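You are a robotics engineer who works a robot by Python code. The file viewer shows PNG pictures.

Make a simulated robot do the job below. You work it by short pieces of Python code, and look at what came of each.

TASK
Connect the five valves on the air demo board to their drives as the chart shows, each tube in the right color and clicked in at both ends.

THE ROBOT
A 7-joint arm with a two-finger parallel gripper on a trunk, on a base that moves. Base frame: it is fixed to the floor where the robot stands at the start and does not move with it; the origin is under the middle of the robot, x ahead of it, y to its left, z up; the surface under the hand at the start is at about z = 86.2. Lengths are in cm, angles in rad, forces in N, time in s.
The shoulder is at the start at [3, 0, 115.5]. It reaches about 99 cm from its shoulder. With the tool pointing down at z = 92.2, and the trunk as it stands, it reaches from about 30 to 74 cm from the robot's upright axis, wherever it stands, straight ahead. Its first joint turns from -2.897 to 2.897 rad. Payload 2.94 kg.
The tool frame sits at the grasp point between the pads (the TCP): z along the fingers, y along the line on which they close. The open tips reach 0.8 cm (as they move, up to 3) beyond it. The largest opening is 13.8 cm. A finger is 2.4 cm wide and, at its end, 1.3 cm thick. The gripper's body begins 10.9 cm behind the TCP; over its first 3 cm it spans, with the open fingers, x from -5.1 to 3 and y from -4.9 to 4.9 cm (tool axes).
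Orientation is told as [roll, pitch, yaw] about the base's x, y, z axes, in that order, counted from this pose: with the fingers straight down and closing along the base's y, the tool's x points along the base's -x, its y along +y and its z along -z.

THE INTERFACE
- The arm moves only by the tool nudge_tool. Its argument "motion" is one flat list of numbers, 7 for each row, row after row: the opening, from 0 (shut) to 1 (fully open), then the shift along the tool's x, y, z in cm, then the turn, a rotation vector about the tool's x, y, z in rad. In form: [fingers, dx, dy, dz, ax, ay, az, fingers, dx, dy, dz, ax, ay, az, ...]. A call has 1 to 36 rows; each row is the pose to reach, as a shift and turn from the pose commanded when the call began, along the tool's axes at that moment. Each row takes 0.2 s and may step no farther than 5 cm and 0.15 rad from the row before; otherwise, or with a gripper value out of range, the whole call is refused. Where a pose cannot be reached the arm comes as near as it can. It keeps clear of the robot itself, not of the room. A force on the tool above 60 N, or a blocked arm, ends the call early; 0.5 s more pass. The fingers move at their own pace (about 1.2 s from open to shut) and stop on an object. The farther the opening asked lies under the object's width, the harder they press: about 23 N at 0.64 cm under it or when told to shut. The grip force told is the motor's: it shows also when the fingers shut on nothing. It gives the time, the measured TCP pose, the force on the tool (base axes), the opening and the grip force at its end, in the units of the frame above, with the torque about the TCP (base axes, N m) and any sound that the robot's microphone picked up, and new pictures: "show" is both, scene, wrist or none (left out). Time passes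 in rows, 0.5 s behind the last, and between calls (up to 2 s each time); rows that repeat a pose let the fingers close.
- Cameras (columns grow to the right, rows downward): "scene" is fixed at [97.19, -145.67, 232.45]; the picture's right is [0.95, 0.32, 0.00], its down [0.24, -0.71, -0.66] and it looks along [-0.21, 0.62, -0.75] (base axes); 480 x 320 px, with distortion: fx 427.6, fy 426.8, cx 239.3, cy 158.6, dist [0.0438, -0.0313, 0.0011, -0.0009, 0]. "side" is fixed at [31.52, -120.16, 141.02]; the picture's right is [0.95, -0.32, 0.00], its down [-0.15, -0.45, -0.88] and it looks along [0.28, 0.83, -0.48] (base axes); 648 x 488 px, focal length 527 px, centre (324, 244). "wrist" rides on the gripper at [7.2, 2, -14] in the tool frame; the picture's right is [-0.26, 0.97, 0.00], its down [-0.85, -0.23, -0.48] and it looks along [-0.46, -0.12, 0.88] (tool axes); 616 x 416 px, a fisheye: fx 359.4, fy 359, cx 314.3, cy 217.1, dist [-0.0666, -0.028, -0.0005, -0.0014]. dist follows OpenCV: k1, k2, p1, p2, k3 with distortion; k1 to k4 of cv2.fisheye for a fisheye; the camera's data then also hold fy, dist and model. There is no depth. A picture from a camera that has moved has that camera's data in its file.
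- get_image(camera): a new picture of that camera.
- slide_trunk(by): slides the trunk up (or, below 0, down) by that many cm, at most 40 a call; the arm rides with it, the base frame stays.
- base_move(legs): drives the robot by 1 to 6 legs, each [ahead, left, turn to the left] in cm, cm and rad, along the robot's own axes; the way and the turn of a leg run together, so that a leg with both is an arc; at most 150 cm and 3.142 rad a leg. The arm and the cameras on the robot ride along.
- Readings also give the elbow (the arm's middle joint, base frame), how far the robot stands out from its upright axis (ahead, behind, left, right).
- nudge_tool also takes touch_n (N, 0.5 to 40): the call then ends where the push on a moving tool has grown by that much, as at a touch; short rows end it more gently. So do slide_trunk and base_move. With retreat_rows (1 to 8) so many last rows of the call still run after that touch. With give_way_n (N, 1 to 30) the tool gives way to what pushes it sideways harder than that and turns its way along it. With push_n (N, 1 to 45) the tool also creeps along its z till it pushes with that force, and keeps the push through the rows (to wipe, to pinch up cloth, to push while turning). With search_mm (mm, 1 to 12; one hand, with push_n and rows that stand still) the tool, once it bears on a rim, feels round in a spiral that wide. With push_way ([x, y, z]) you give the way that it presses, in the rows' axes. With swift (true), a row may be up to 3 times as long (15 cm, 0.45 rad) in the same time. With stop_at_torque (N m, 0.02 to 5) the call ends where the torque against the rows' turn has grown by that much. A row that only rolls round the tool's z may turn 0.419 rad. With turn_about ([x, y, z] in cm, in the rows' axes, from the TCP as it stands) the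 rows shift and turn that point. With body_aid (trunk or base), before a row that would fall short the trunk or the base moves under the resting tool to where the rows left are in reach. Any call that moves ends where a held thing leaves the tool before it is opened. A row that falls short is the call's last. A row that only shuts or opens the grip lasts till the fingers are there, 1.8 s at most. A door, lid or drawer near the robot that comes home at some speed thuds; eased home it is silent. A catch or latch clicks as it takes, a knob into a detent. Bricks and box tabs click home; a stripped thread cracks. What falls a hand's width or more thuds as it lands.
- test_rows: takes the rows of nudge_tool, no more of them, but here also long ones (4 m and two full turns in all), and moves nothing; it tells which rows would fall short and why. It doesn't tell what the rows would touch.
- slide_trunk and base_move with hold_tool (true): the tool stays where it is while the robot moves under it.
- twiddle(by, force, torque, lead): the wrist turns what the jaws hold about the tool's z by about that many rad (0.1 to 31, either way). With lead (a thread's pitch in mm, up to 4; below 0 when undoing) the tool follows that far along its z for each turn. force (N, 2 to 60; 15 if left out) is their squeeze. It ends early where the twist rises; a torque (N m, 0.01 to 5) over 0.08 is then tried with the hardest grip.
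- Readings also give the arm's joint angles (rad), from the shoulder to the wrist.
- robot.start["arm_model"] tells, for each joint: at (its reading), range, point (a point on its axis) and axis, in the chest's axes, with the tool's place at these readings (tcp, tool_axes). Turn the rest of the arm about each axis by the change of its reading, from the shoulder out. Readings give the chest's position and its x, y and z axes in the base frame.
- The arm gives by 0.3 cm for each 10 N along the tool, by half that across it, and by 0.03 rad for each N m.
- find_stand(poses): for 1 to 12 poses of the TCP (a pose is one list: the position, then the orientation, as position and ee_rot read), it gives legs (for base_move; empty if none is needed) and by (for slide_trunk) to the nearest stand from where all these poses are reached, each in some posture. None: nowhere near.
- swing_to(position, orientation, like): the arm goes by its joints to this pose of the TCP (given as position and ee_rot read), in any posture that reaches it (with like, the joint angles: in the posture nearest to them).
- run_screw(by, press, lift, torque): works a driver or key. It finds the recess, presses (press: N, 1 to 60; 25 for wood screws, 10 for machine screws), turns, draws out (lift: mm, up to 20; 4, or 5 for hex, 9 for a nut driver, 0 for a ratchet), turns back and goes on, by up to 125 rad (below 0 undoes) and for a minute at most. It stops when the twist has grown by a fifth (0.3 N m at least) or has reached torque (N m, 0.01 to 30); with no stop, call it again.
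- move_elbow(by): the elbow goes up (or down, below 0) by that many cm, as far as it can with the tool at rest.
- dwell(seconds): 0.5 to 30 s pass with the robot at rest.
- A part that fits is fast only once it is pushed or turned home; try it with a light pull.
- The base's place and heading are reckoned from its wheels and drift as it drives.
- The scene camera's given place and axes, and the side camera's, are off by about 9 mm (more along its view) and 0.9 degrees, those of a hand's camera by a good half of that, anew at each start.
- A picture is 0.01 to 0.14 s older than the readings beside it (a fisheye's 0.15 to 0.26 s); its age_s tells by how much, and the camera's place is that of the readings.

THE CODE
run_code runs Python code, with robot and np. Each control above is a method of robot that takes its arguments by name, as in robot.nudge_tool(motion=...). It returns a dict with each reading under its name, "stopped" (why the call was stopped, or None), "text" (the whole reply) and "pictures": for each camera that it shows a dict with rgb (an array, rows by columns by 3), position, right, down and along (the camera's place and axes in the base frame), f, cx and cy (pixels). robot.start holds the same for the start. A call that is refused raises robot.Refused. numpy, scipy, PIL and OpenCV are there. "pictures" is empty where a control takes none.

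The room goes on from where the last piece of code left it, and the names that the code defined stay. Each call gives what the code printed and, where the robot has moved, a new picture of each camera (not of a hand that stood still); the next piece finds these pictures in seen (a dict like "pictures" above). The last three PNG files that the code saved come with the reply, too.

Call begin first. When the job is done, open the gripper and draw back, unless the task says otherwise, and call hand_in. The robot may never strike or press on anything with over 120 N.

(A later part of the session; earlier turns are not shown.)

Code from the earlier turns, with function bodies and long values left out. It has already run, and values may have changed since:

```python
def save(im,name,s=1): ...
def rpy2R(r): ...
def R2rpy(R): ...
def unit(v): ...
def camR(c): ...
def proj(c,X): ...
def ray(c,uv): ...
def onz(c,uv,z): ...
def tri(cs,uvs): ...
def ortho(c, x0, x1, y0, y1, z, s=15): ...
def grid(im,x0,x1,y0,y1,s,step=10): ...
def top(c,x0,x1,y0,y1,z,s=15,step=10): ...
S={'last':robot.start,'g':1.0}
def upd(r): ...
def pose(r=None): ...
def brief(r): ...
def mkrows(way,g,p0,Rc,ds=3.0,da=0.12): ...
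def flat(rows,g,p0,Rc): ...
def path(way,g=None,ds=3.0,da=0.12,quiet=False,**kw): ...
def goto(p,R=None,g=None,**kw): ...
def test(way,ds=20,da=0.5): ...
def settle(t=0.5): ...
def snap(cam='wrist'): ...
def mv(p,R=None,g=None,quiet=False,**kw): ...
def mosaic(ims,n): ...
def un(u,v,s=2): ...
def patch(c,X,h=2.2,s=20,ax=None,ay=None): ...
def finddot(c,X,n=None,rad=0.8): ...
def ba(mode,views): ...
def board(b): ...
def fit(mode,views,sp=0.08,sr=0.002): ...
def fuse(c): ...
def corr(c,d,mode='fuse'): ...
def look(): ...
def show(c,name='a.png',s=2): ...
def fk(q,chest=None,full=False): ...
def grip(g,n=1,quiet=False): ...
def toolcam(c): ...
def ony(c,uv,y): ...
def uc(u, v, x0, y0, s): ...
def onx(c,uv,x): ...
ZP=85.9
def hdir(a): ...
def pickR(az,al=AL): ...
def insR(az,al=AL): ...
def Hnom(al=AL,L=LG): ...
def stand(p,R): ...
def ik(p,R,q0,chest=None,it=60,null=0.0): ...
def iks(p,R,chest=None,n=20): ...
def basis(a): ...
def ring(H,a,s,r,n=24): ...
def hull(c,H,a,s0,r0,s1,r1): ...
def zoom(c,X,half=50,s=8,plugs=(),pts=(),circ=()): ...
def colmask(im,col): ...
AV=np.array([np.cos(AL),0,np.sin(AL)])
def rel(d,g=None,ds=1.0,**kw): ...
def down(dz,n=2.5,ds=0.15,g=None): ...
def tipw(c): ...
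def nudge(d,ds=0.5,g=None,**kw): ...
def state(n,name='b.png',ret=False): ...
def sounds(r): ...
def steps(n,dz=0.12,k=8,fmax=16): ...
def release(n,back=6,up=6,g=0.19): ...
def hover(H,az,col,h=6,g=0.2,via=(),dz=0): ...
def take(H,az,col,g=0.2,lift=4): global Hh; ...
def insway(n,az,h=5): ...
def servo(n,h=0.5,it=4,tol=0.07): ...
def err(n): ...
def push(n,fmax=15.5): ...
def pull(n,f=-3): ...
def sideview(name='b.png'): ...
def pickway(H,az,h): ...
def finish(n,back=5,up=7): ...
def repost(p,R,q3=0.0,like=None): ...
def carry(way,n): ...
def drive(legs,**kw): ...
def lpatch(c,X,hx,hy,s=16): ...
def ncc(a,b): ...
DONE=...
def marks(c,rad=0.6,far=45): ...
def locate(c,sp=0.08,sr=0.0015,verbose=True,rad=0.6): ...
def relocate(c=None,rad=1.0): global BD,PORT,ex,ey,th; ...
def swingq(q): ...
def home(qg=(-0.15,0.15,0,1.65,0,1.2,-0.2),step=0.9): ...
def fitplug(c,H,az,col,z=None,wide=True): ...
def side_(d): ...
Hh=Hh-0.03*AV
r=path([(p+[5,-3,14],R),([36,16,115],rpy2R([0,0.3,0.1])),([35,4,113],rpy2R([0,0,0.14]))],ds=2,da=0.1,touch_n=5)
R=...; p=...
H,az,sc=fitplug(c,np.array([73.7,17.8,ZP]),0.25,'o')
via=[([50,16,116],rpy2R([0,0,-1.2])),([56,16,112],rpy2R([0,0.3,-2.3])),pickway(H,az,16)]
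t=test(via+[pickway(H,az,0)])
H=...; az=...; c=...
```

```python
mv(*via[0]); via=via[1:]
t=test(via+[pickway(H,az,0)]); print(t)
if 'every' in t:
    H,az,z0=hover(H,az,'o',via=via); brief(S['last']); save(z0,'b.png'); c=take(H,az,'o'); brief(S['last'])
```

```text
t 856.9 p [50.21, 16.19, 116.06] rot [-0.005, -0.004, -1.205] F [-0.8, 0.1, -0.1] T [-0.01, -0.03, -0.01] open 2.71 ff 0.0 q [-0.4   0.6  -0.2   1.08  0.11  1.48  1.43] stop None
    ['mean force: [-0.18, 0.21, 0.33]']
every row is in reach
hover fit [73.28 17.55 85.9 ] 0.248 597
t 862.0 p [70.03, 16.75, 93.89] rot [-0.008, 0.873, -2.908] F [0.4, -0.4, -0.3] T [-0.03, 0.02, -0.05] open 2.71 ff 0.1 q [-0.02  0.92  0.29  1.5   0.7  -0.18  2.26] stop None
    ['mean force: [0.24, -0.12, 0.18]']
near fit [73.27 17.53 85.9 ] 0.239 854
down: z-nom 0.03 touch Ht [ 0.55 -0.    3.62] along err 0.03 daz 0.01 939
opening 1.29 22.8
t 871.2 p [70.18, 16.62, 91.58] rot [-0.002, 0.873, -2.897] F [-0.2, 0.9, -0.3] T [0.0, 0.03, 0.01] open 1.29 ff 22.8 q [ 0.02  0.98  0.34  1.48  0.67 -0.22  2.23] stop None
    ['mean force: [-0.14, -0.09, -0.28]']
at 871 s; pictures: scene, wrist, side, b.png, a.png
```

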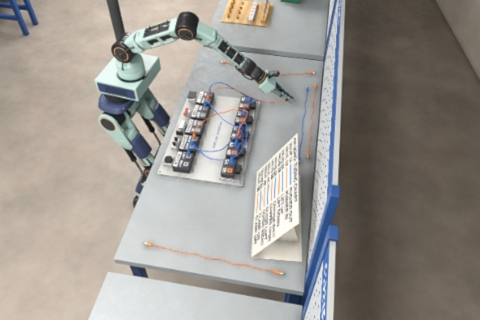

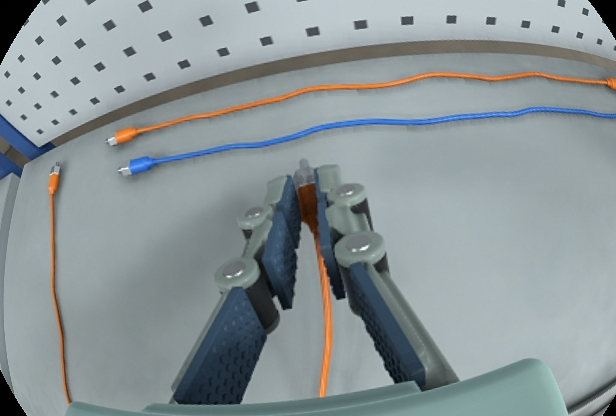

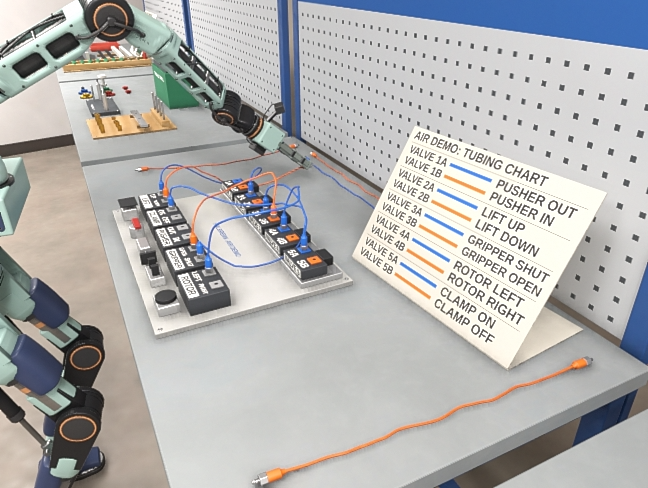

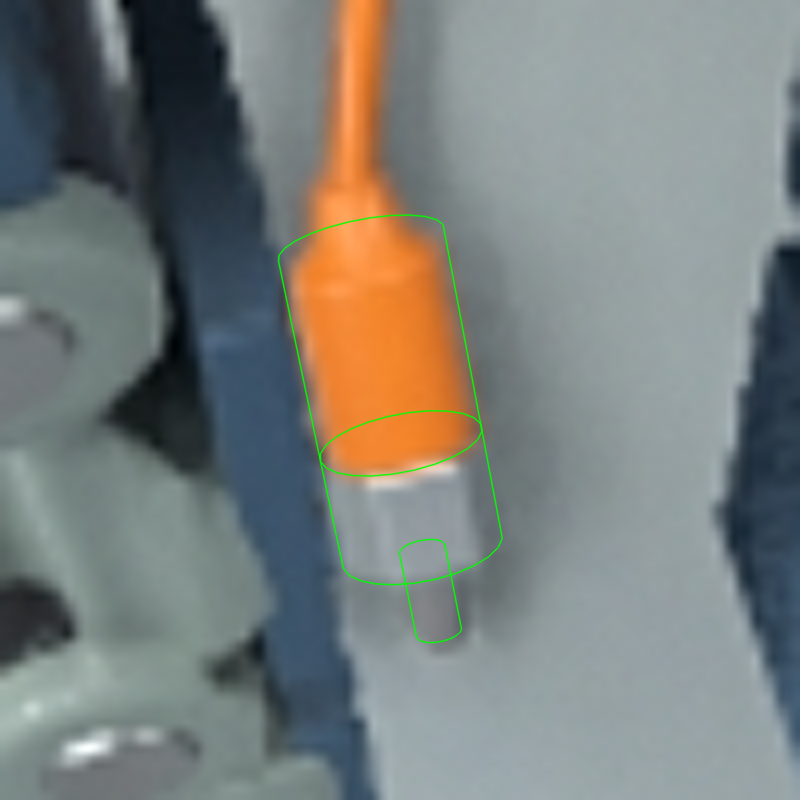

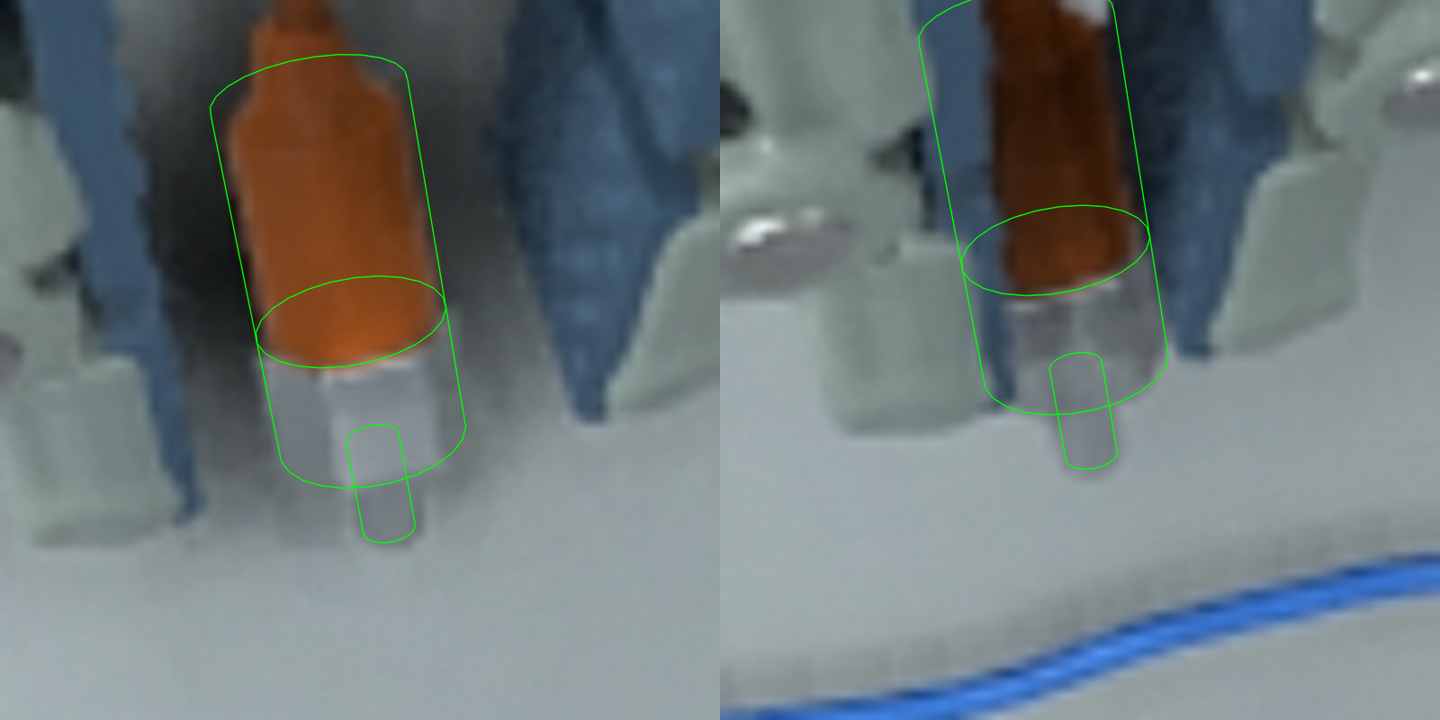

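```python
p,R=pose(); a=0.14
way=[(p+[-5,-2,14],R),([58,8,116],rpy2R([0,0.3,-2.0])),([56,0,117],rpy2R([0,0,-0.9])),insway('2B',a,18)]
t=test(way[:3]); print(t)
r=path(way[:3],ds=2,da=0.1,touch_n=4); settle(); s1=snap('side')
t=test(way[3:]+[insway('2B',a,0)]); print(t)
if not r['stopped'] and 'every' in t: r=path(way[3:],ds=2,da=0.1,touch_n=4); settle()
s2=snap('side')
save(mosaic([s1['rgb'][40:300,100:400],s2['rgb'][40:300,100:400]],2),'a.png',3); show(look(),'b.png')
```

```text
every row is in reach
t 886.9 p [55.82, 0.35, 117.15] rot [-0.001, -0.007, -0.899] F [0.2, -0.1, -0.3] T [0.02, 0.0, 0.02] open 1.29 ff 23.0 q [-0.04  0.72 -0.09  0.82  0.05  1.6   0.89] stop None
    ["joints allow a turn about the tool's z of: [2.269, -4.189]"]
every row is in reach
t 891.5 p [51.15, -4.72, 111.63] rot [0.001, -0.694, 0.14] F [-0.2, -0.2, 0.0] T [0.0, 0.01, -0.01] open 1.29 ff 22.7 q [ 0.44  0.18  0.29  2.02  0.48  0.32 -0.72] stop None
    ["joints allow a turn about the tool's z of: [4.014, -3.665]"]
at 892 s; pictures: scene, wrist, side, a.png, b.png
```

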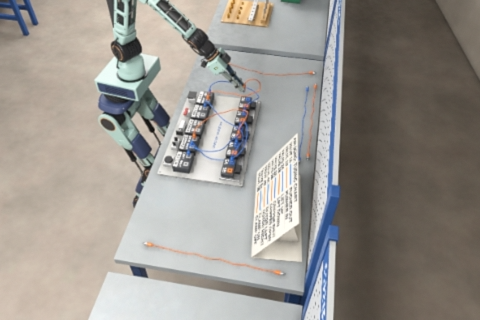

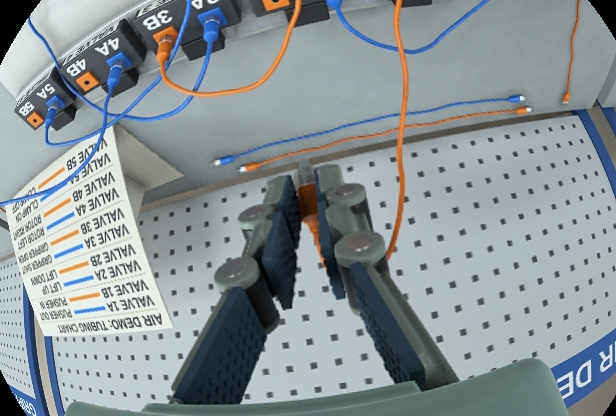

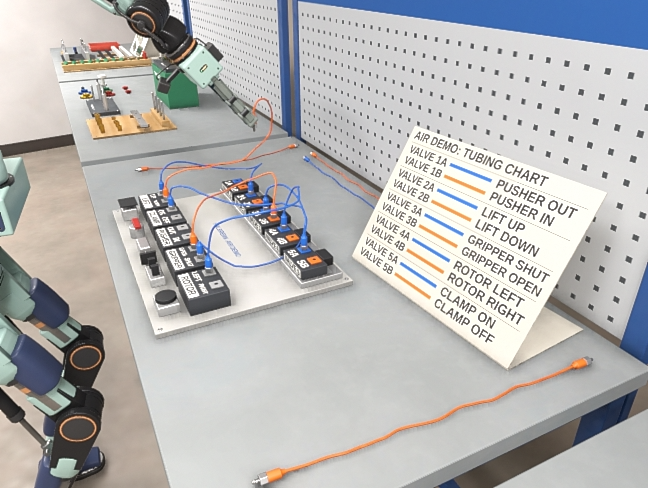

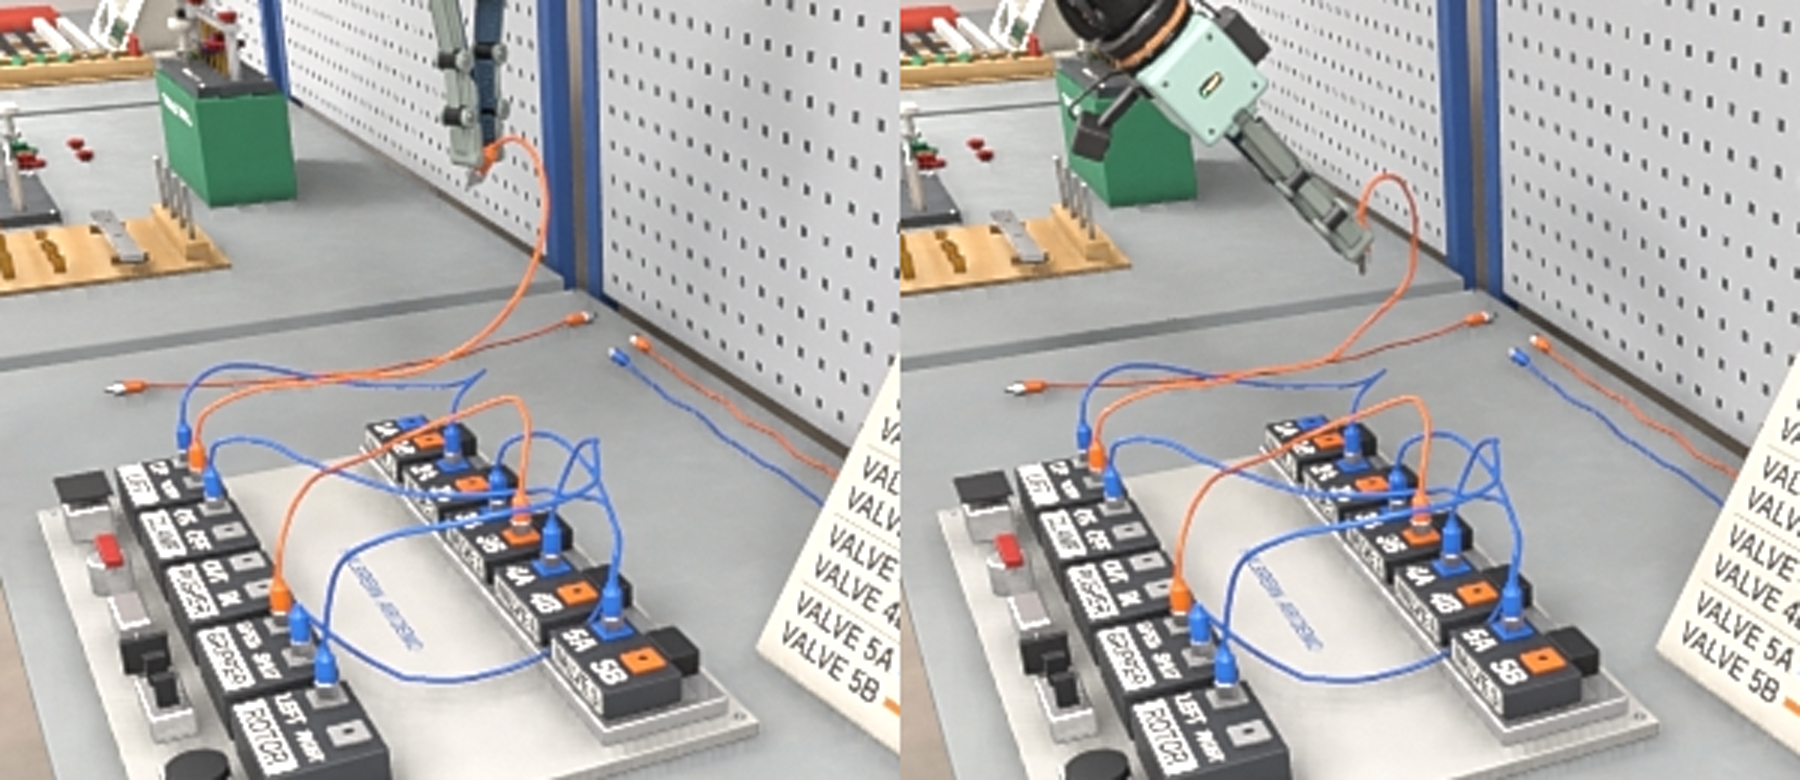

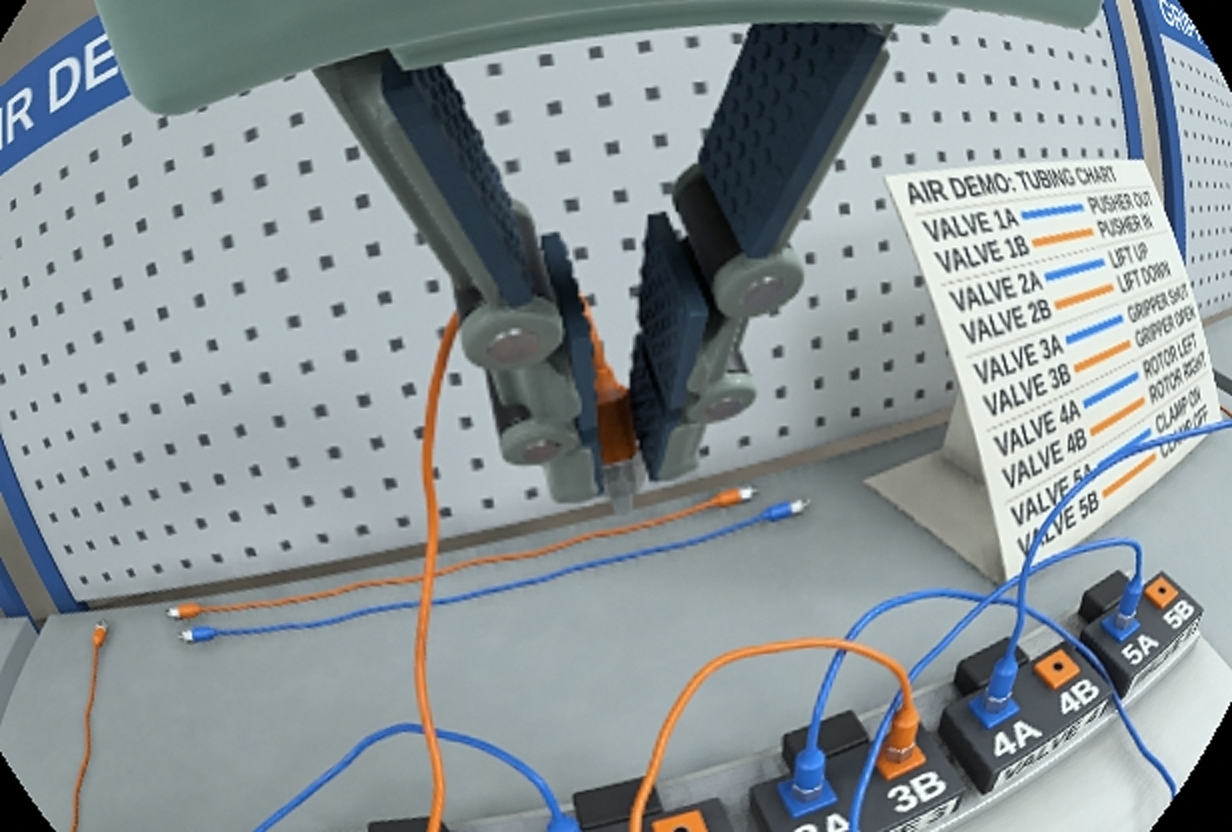

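```python
pt,R=insway('2B',a,0)
way=[(pt+[-2.5,-1.8,15],R),(pt+[-2.5,-1.5,7],R),(pt+[0,0,4],R)]
carry(way,'2B'); print(S['last']['mean force'])
```

```text
t 899.2 p [50.96, -4.51, 97.43] rot [0.002, -0.701, 0.137] F [0.0, -0.4, 0.2] T [-0.01, 0.01, 0.0] open 1.29 ff 23.4 q [ 0.86  0.58  0.8   2.16  0.85 -0.19 -1.3 ] stop None
    ["joints allow a turn about the tool's z of: [5.411, -4.014]"]
locate ['t1A', '1B', 't1B', 't2A', '2B', 't3A', 't3B', 't4A', '4B', 't4B', '5B'] res [0.2 0.  0.1 0.1 0.  0.1 0.1 0.1 0.1 0.  0.1] shift [ 0.02 -0.08 -0.08]
err [ 0.04 -0.03 -2.57]
err [-0.12 -0.11  0.02]
err [ 0.03 -0.05 -0.07]
tilt [ 0.  0. -1.]
tip-port (ahead,left,up) [-0.02  0.05  0.57]
[-0.09, 0.0, 0.07]
at 903 s; pictures: scene, wrist, side, a.png, b.png
```

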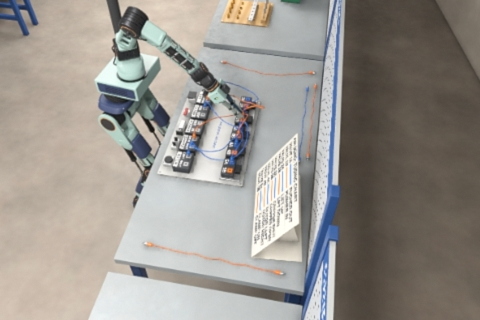

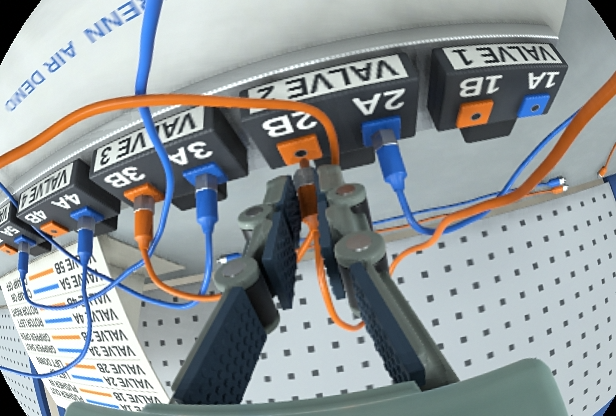

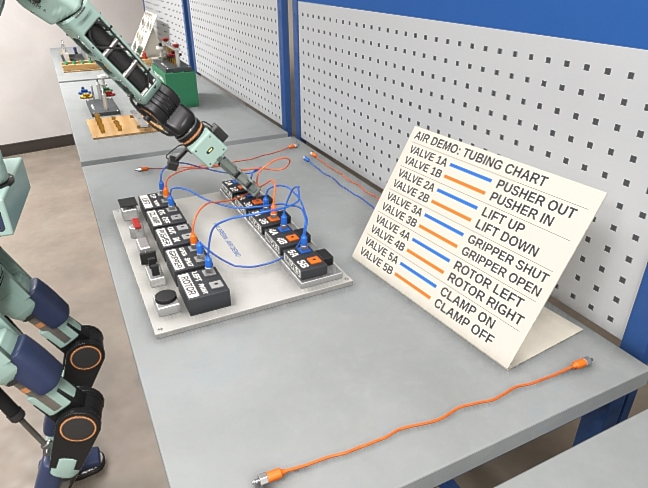

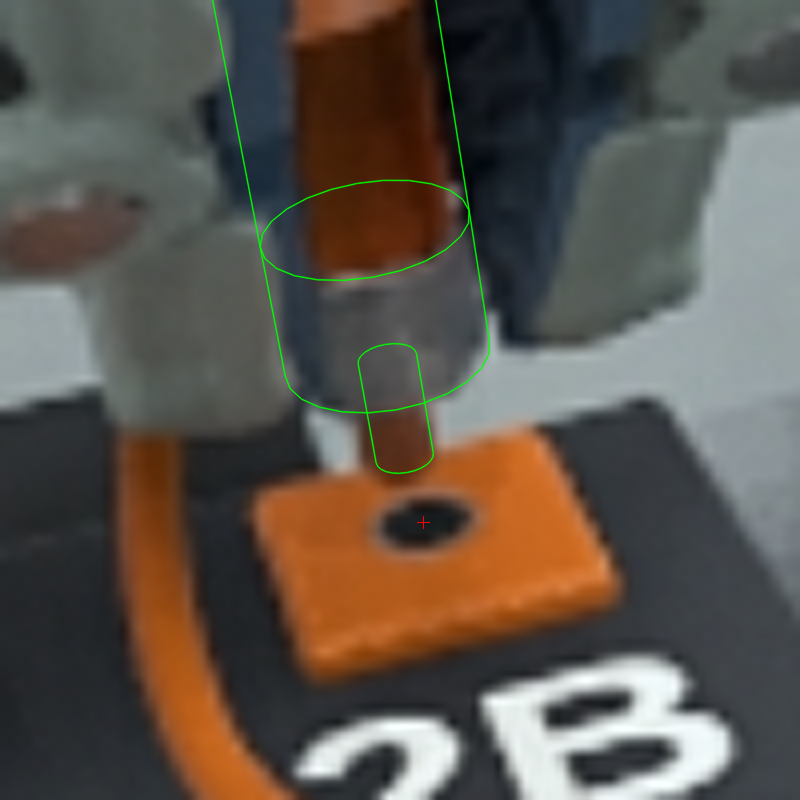

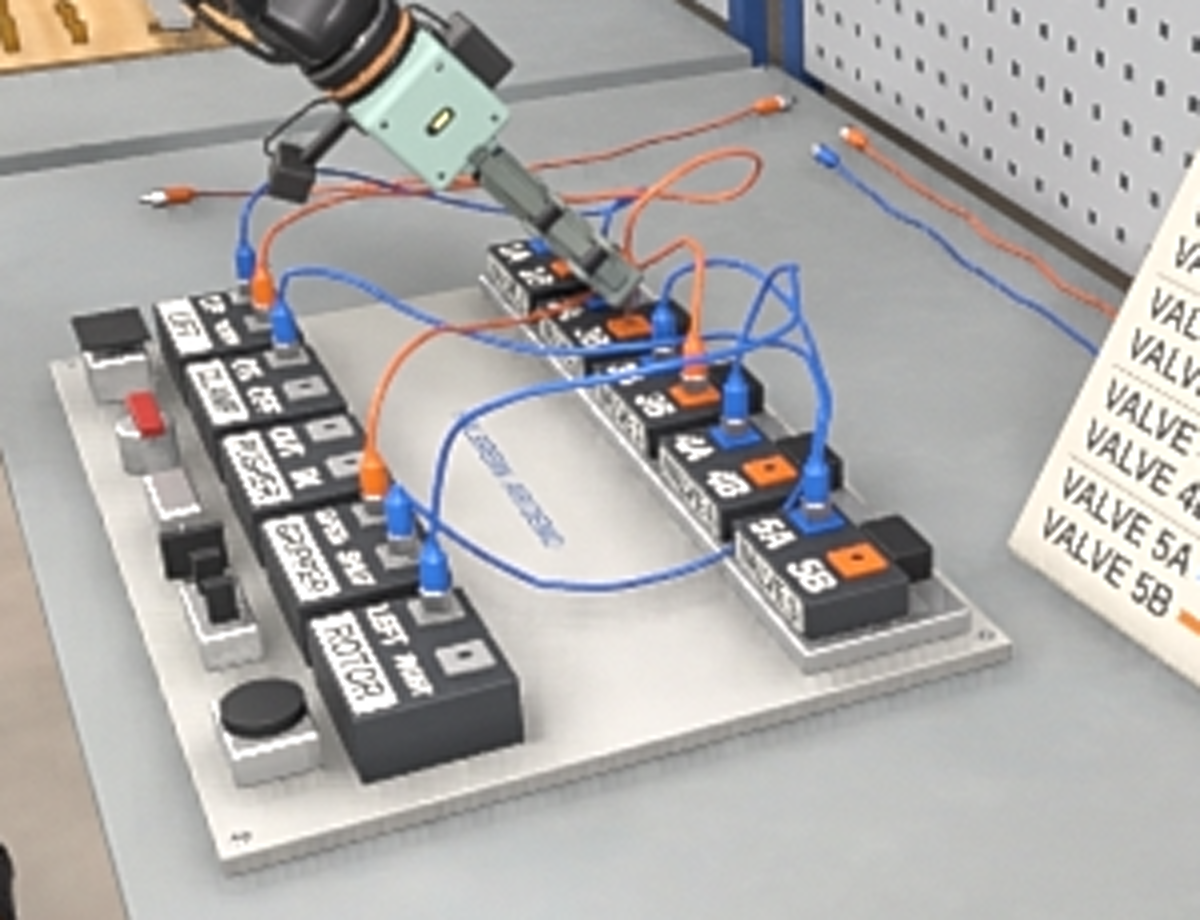

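```python
side_(-0.05)
def release(n,back=6,up=6,g=0.19):
    Fz=S['last']['contact_force'][2]
    nudge([0,0,np.clip(Fz/28,-0.3,0.5)]); grip(g,quiet=True); DONE.add(n)
    p,R=pose(); r=path([(p-R[:,2]*back,R),(p-R[:,2]*back+[0,0,up],R)],ds=1.5,touch_n=4); return r
if finish('2B',back=8,up=12): settle(); show(look(),'b.png'); sideview('c.png')
```

```text
touch [-0.05 -0.03 -0.09] [1.7, 1.04, 0.19] []
[-0.13 -0.04 -0.07] F [2.02 0.63 2.26] 1.29 []
[-0.13 -0.04 -0.08] F [0.06 0.61 4.91] 1.29 []
[-0.13 -0.04 -0.19] F [0.12 0.31 6.27] 1.29 []
[-0.13 -0.04 -0.23] F [-0.53  0.99  8.1 ] 1.29 []
[-0.09 -0.06 -0.3 ] F [-1.69  1.07  9.46] 1.29 []
[-0.09 -0.06 -0.36] F [-1.1   1.06 11.84] 1.29 []
[-0.08 -0.05 -0.56] F [-0.28  1.19  8.94] 1.29 []
[-0.08 -0.05 -0.75] F [-0.3   0.13  9.17] 1.29 ['heard: snap']
[-0.07 -0.05 -0.77] F [-0.56  0.25 12.39] 1.29 []
tip-port (ahead,left,up) [-0.07 -0.05 -0.77]
pull 3 [-0.09 -0.03 -0.77] F [-0.51  0.23 -5.83] 1.29 []
t 928.9 p [45.53, -5.29, 111.91] rot [0.002, -0.701, 0.14] F [0.5, -0.5, -0.5] T [-0.02, 0.0, -0.02] open 2.62 ff 0.0 q [ 0.96  0.04  0.74  2.19  0.67  0.33 -0.92] stop None
    ["joints allow a turn about the tool's z of: [3.84, -2.094]"]
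2B DONE
at 929 s; pictures: scene, wrist, side, a.png, b.png, c.png
```

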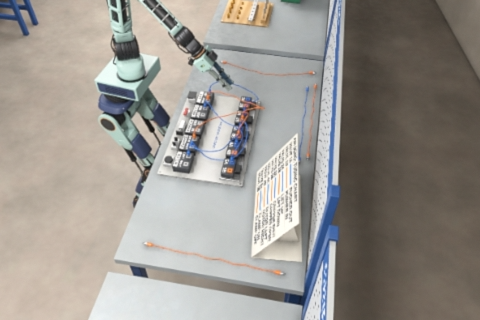

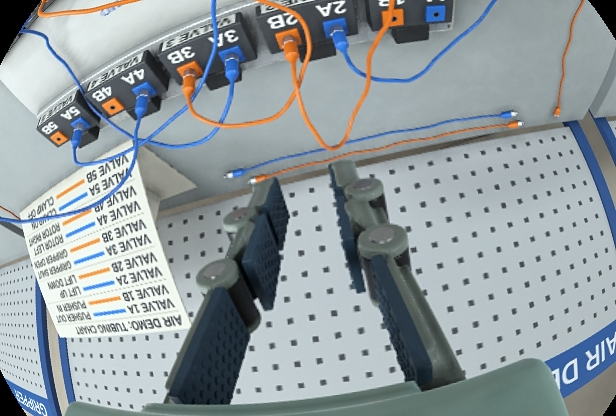

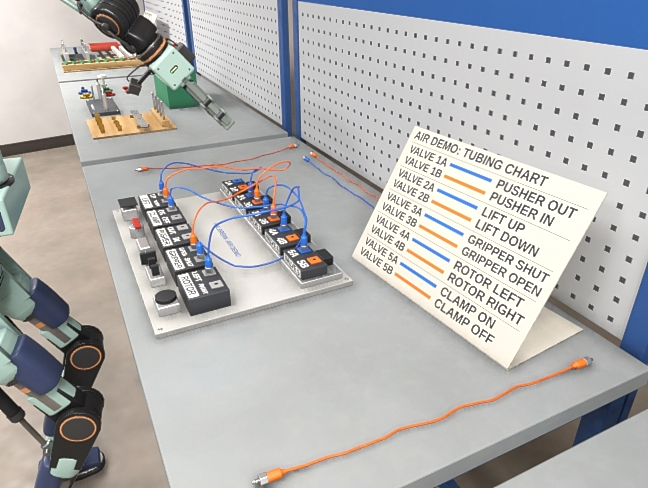

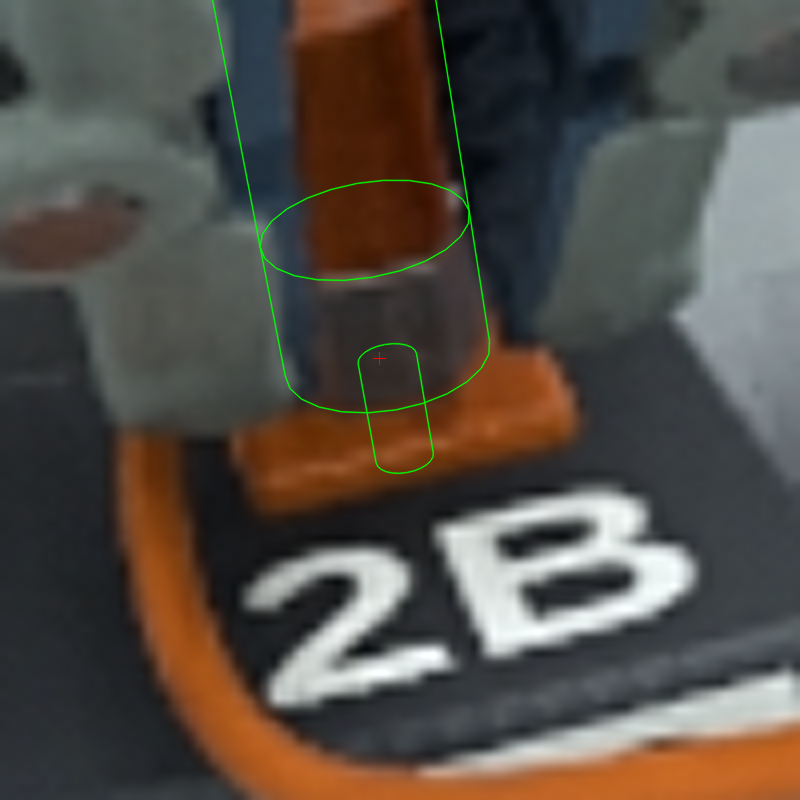

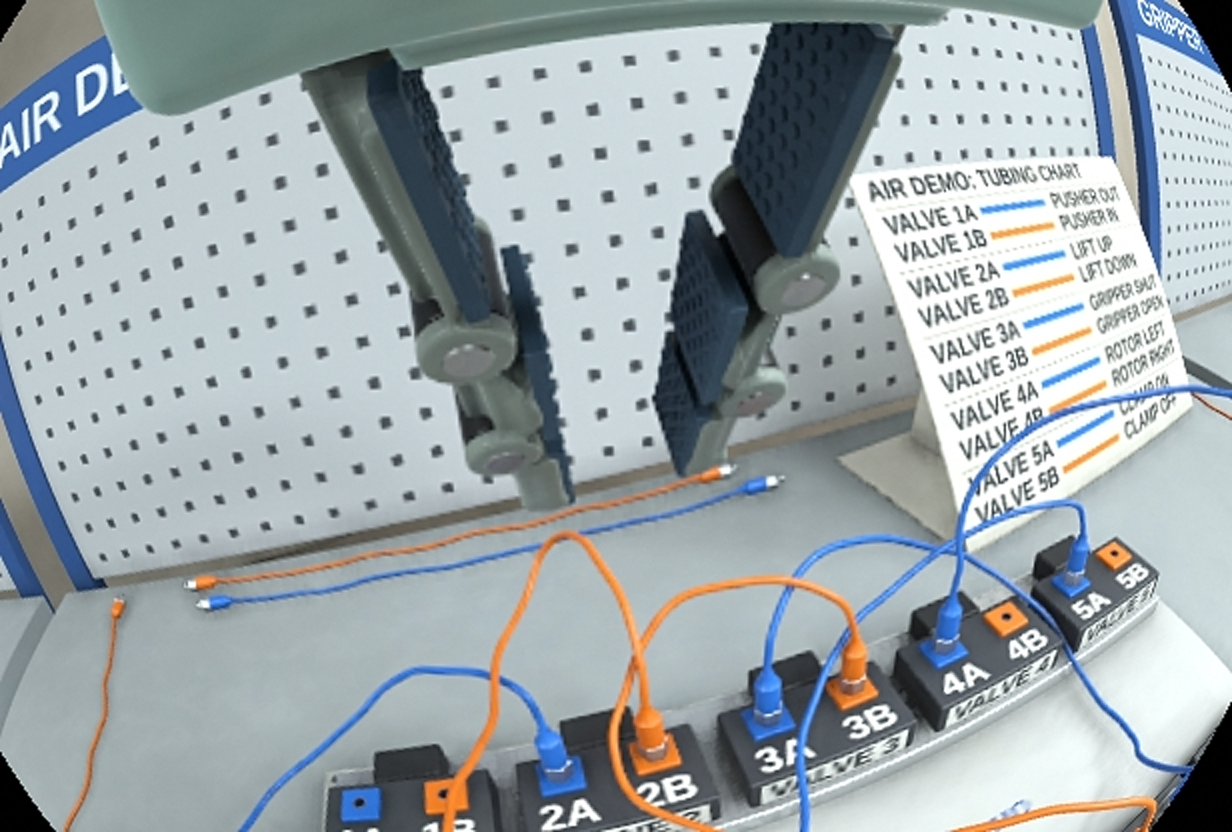

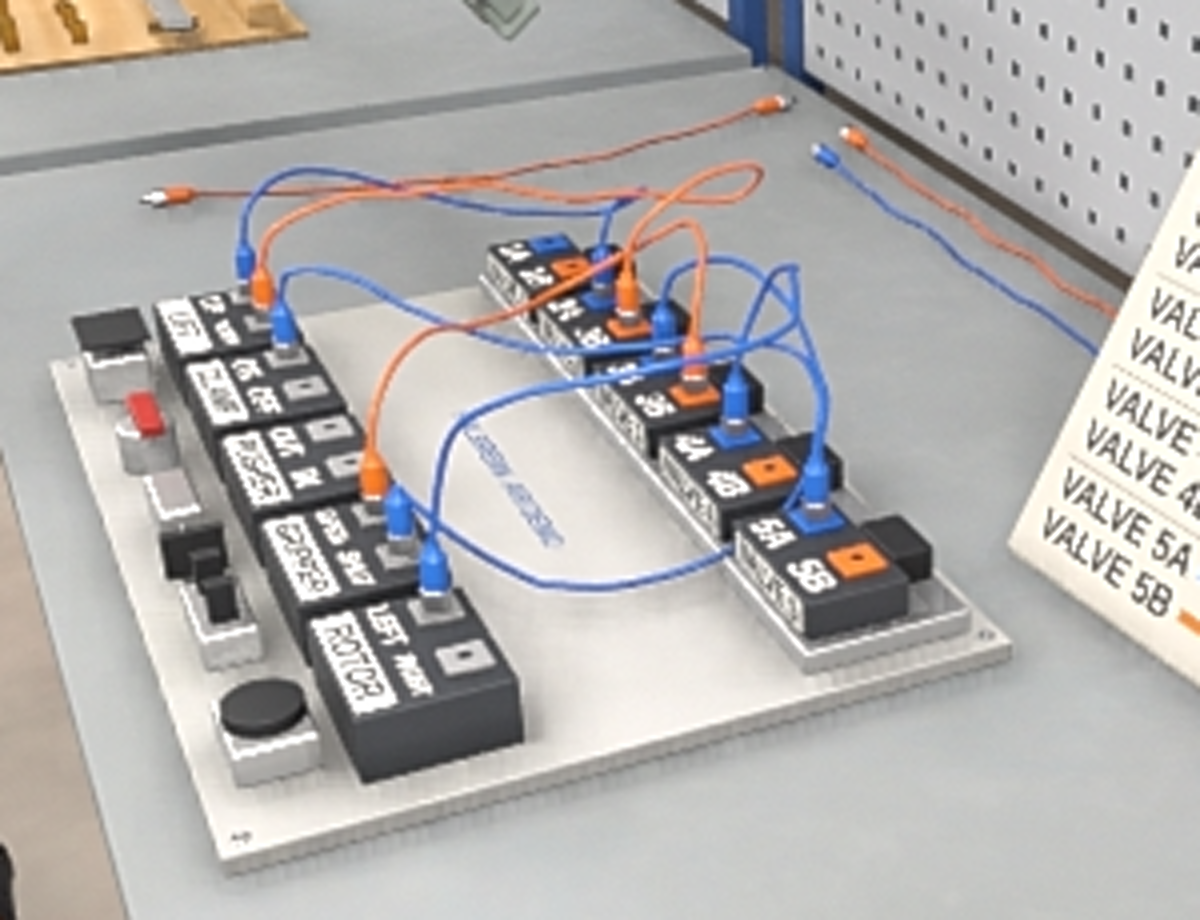

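```python
mv([44,12,120],rpy2R([0,0,0.1]),g=0.6); drive([[9.5,0,0]]); mv([44,22,116],rpy2R([0,0.2,0.1])); c=relocate()
H=np.array([24.8,41.2,ZP]); az=3.1
via=[([42,38,110],rpy2R([0,0.4,0.0])),pickway(H,az,12)]
t=test(via+[pickway(H,az,0)]); print(t)
if 'every' in t:
    H,az,z0=hover(H,az,'o',via=via); brief(S['last']); save(z0,'b.png'); c=take(H,az,'o'); brief(S['last'])
```

```text
t 932.4 p [44.23, 12.06, 119.98] rot [-0.001, -0.004, 0.1] F [0.0, -0.3, -0.7] T [-0.01, -0.01, -0.03] open 8.31 ff 0.0 q [ 0.29  0.45  0.77  1.32 -0.31  1.49  0.37] stop None
    ['mean force: [-0.34, -0.23, 0.09]']
t 934.3 p [54.08, 11.95, 119.96] rot [0.001, 0.002, 0.096] F [0.3, -0.2, -0.6] T [-0.02, 0.03, -0.03] open 8.31 ff 0.0 q [ 0.28  0.45  0.77  1.31 -0.31  1.5   0.37] stop None
    ['mean force: [-0.3, 0.25, -0.49]']
[1.41, -0.08, 0.008] [58.0, 28.3, 28.3, 28.3]
t 936.3 p [43.93, 21.96, 116.05] rot [-0.001, 0.2, 0.1] F [0.4, -0.3, 0.0] T [0.03, 0.01, -0.02] open 8.31 ff 0.1 q [ 0.11  0.44  0.8   1.46 -0.21  1.53  0.6 ] stop None
    ['mean force: [0.15, 0.06, 0.09]']
relocate 4 shift [0.017, -0.138, -0.001, -0.019] res 0.2 board [54.086, -12.614, 90.234, 0.133]
every row is in reach
hover fit [26.13 41.3  85.9 ] 3.222 603
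t 940.5 p [27.9, 41.17, 93.8] rot [-0.006, 0.873, -0.049] F [-0.3, -0.8, 0.0] T [0.0, 0.02, 0.0] open 2.82 ff 0.0 q [-0.29  1.14  0.78  1.32 -0.02  1.43  0.97] stop None
    ['mean force: [0.2, 0.18, 0.18]']
near fit [26.1  41.32 85.9 ] 3.217 867
down: z-nom 0.01 touch Ht [0.55 0.08 3.59] along err 0.01 daz -0.00 1028
opening 1.3 23.1
t 949.3 p [29.25, 41.39, 91.69] rot [-0.002, 0.873, 0.081] F [0.3, 0.5, 0.1] T [0.02, -0.02, 0.0] open 1.3 ff 23.1 q [-0.38  1.23  0.74  1.15 -0.07  1.55  0.88] stop None
    ['mean force: [0.2, 0.12, -0.02]']
at 949 s; pictures: scene, wrist, side, b.png, a.png
```

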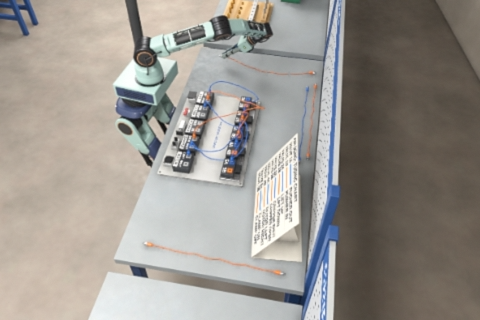

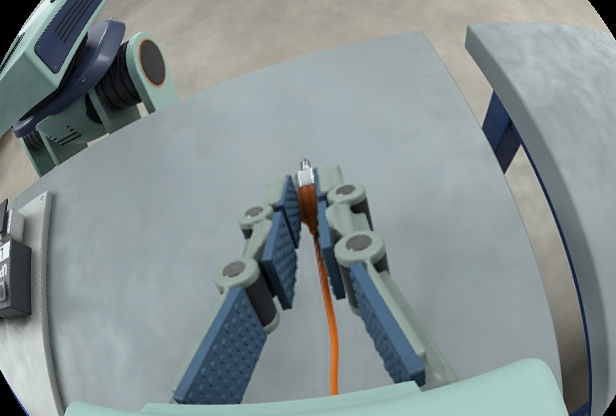

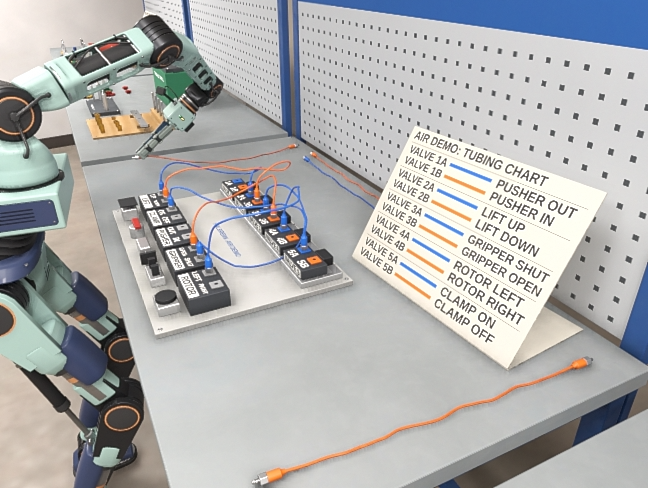

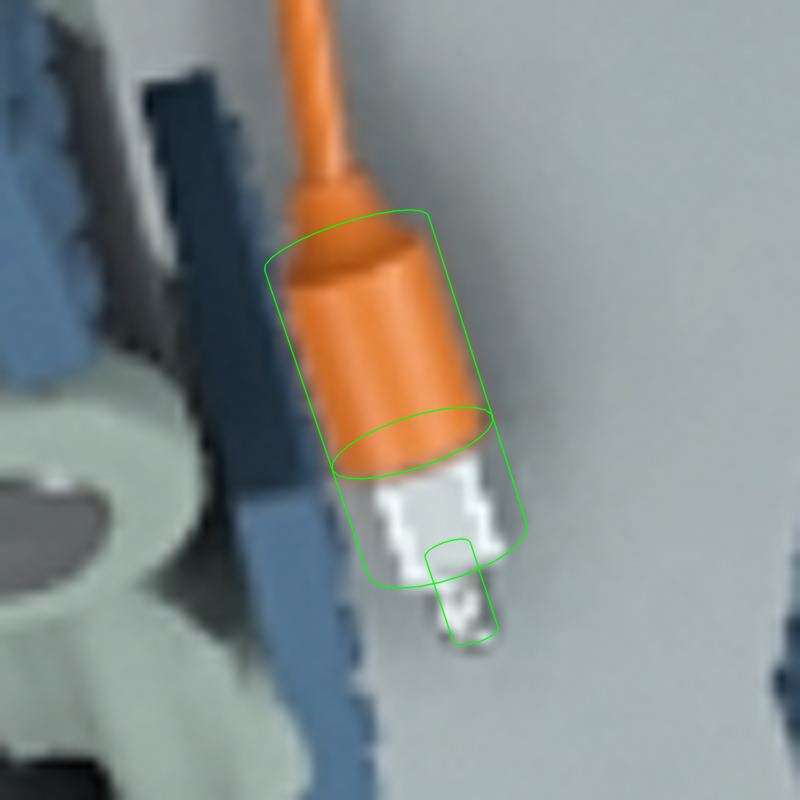

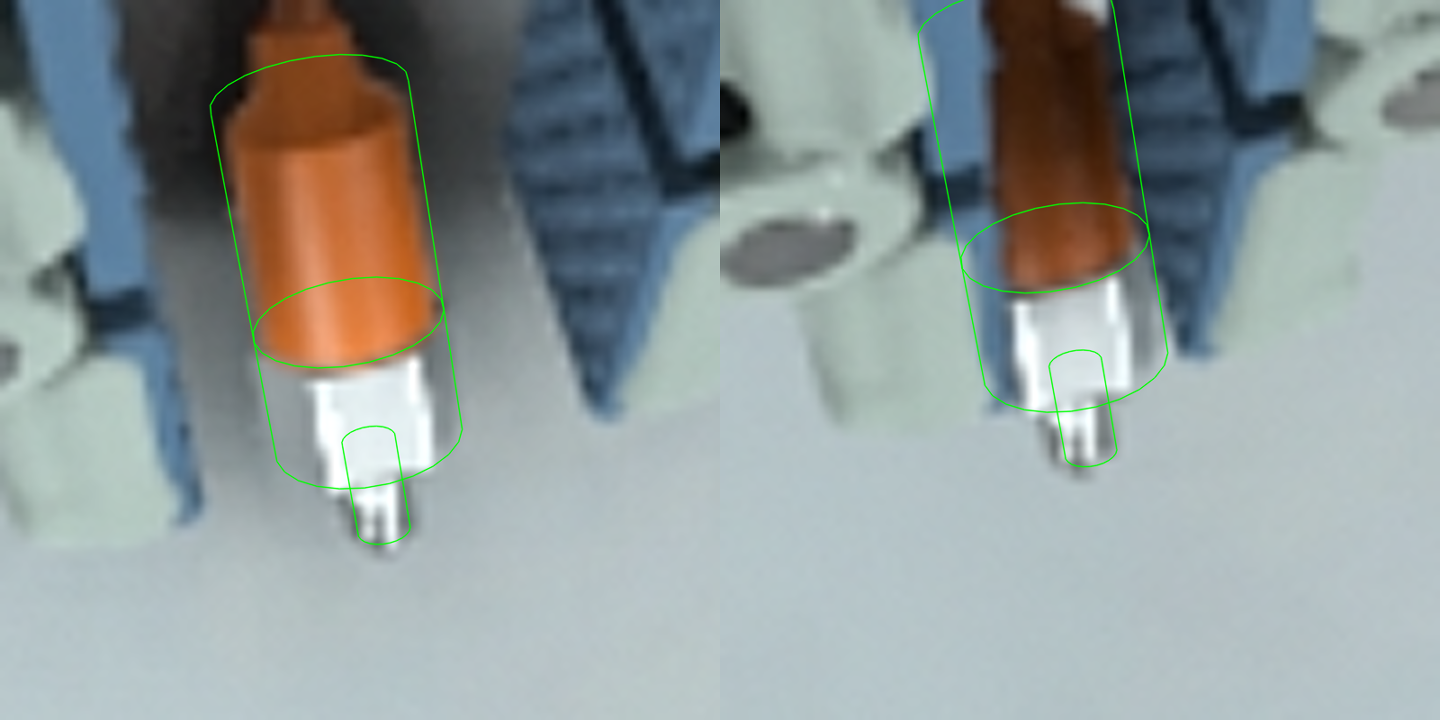

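```python
Hh=Hh+[0,0.04,0]
p,R=pose(); a=0.0
r=path([(p+[3,-6,12],R),([42,18,112],rpy2R([0,0.2,0.1])),([47,10,113],rpy2R([0,0,0.0]))],ds=2,da=0.1,touch_n=5); settle()
if not r['stopped']:
    drive([[-8,0,0]],hold_tool=True); c=relocate(); show(c,'a.png'); sideview()
    pt,R=insway('1B',a,0); way=[(pt+[-1,3,16],R),(pt+[-1,3,5],R),(pt+[0,0,4],R)]; print(test(way+[(pt,R)]))
```

```text
t 967.8 p [46.87, 10.21, 113.45] rot [-0.001, -0.003, 0.007] F [-0.9, -0.2, -0.2] T [0.0, 0.01, -0.02] open 1.3 ff 23.1 q [ 0.41  0.24  0.76  1.75 -0.18  1.22  0.4 ] stop None
    ["joints allow a turn about the tool's z of: [2.618, -4.189]"]
t 970.9 p [47.2, 10.34, 113.46] rot [-0.003, -0.003, 0.007] F [-0.5, 0.2, 0.3] T [0.01, 0.04, -0.02] open 1.3 ff 22.6 q [ 0.31  0.48  0.73  1.46 -0.33  1.33  0.45] stop None
    ['mean force: [0.02, 0.01, -0.53]']
[-6.11, -0.48, 0.01] [58.7, 28.3, 28.3, 28.3]
relocate 11 shift [0.021, 0.073, 0.001, 0.019] res 0.2 board [54.107, -12.541, 90.234, 0.134]
every row is in reach
at 971 s; pictures: scene, wrist, side, a.png, b.png
```

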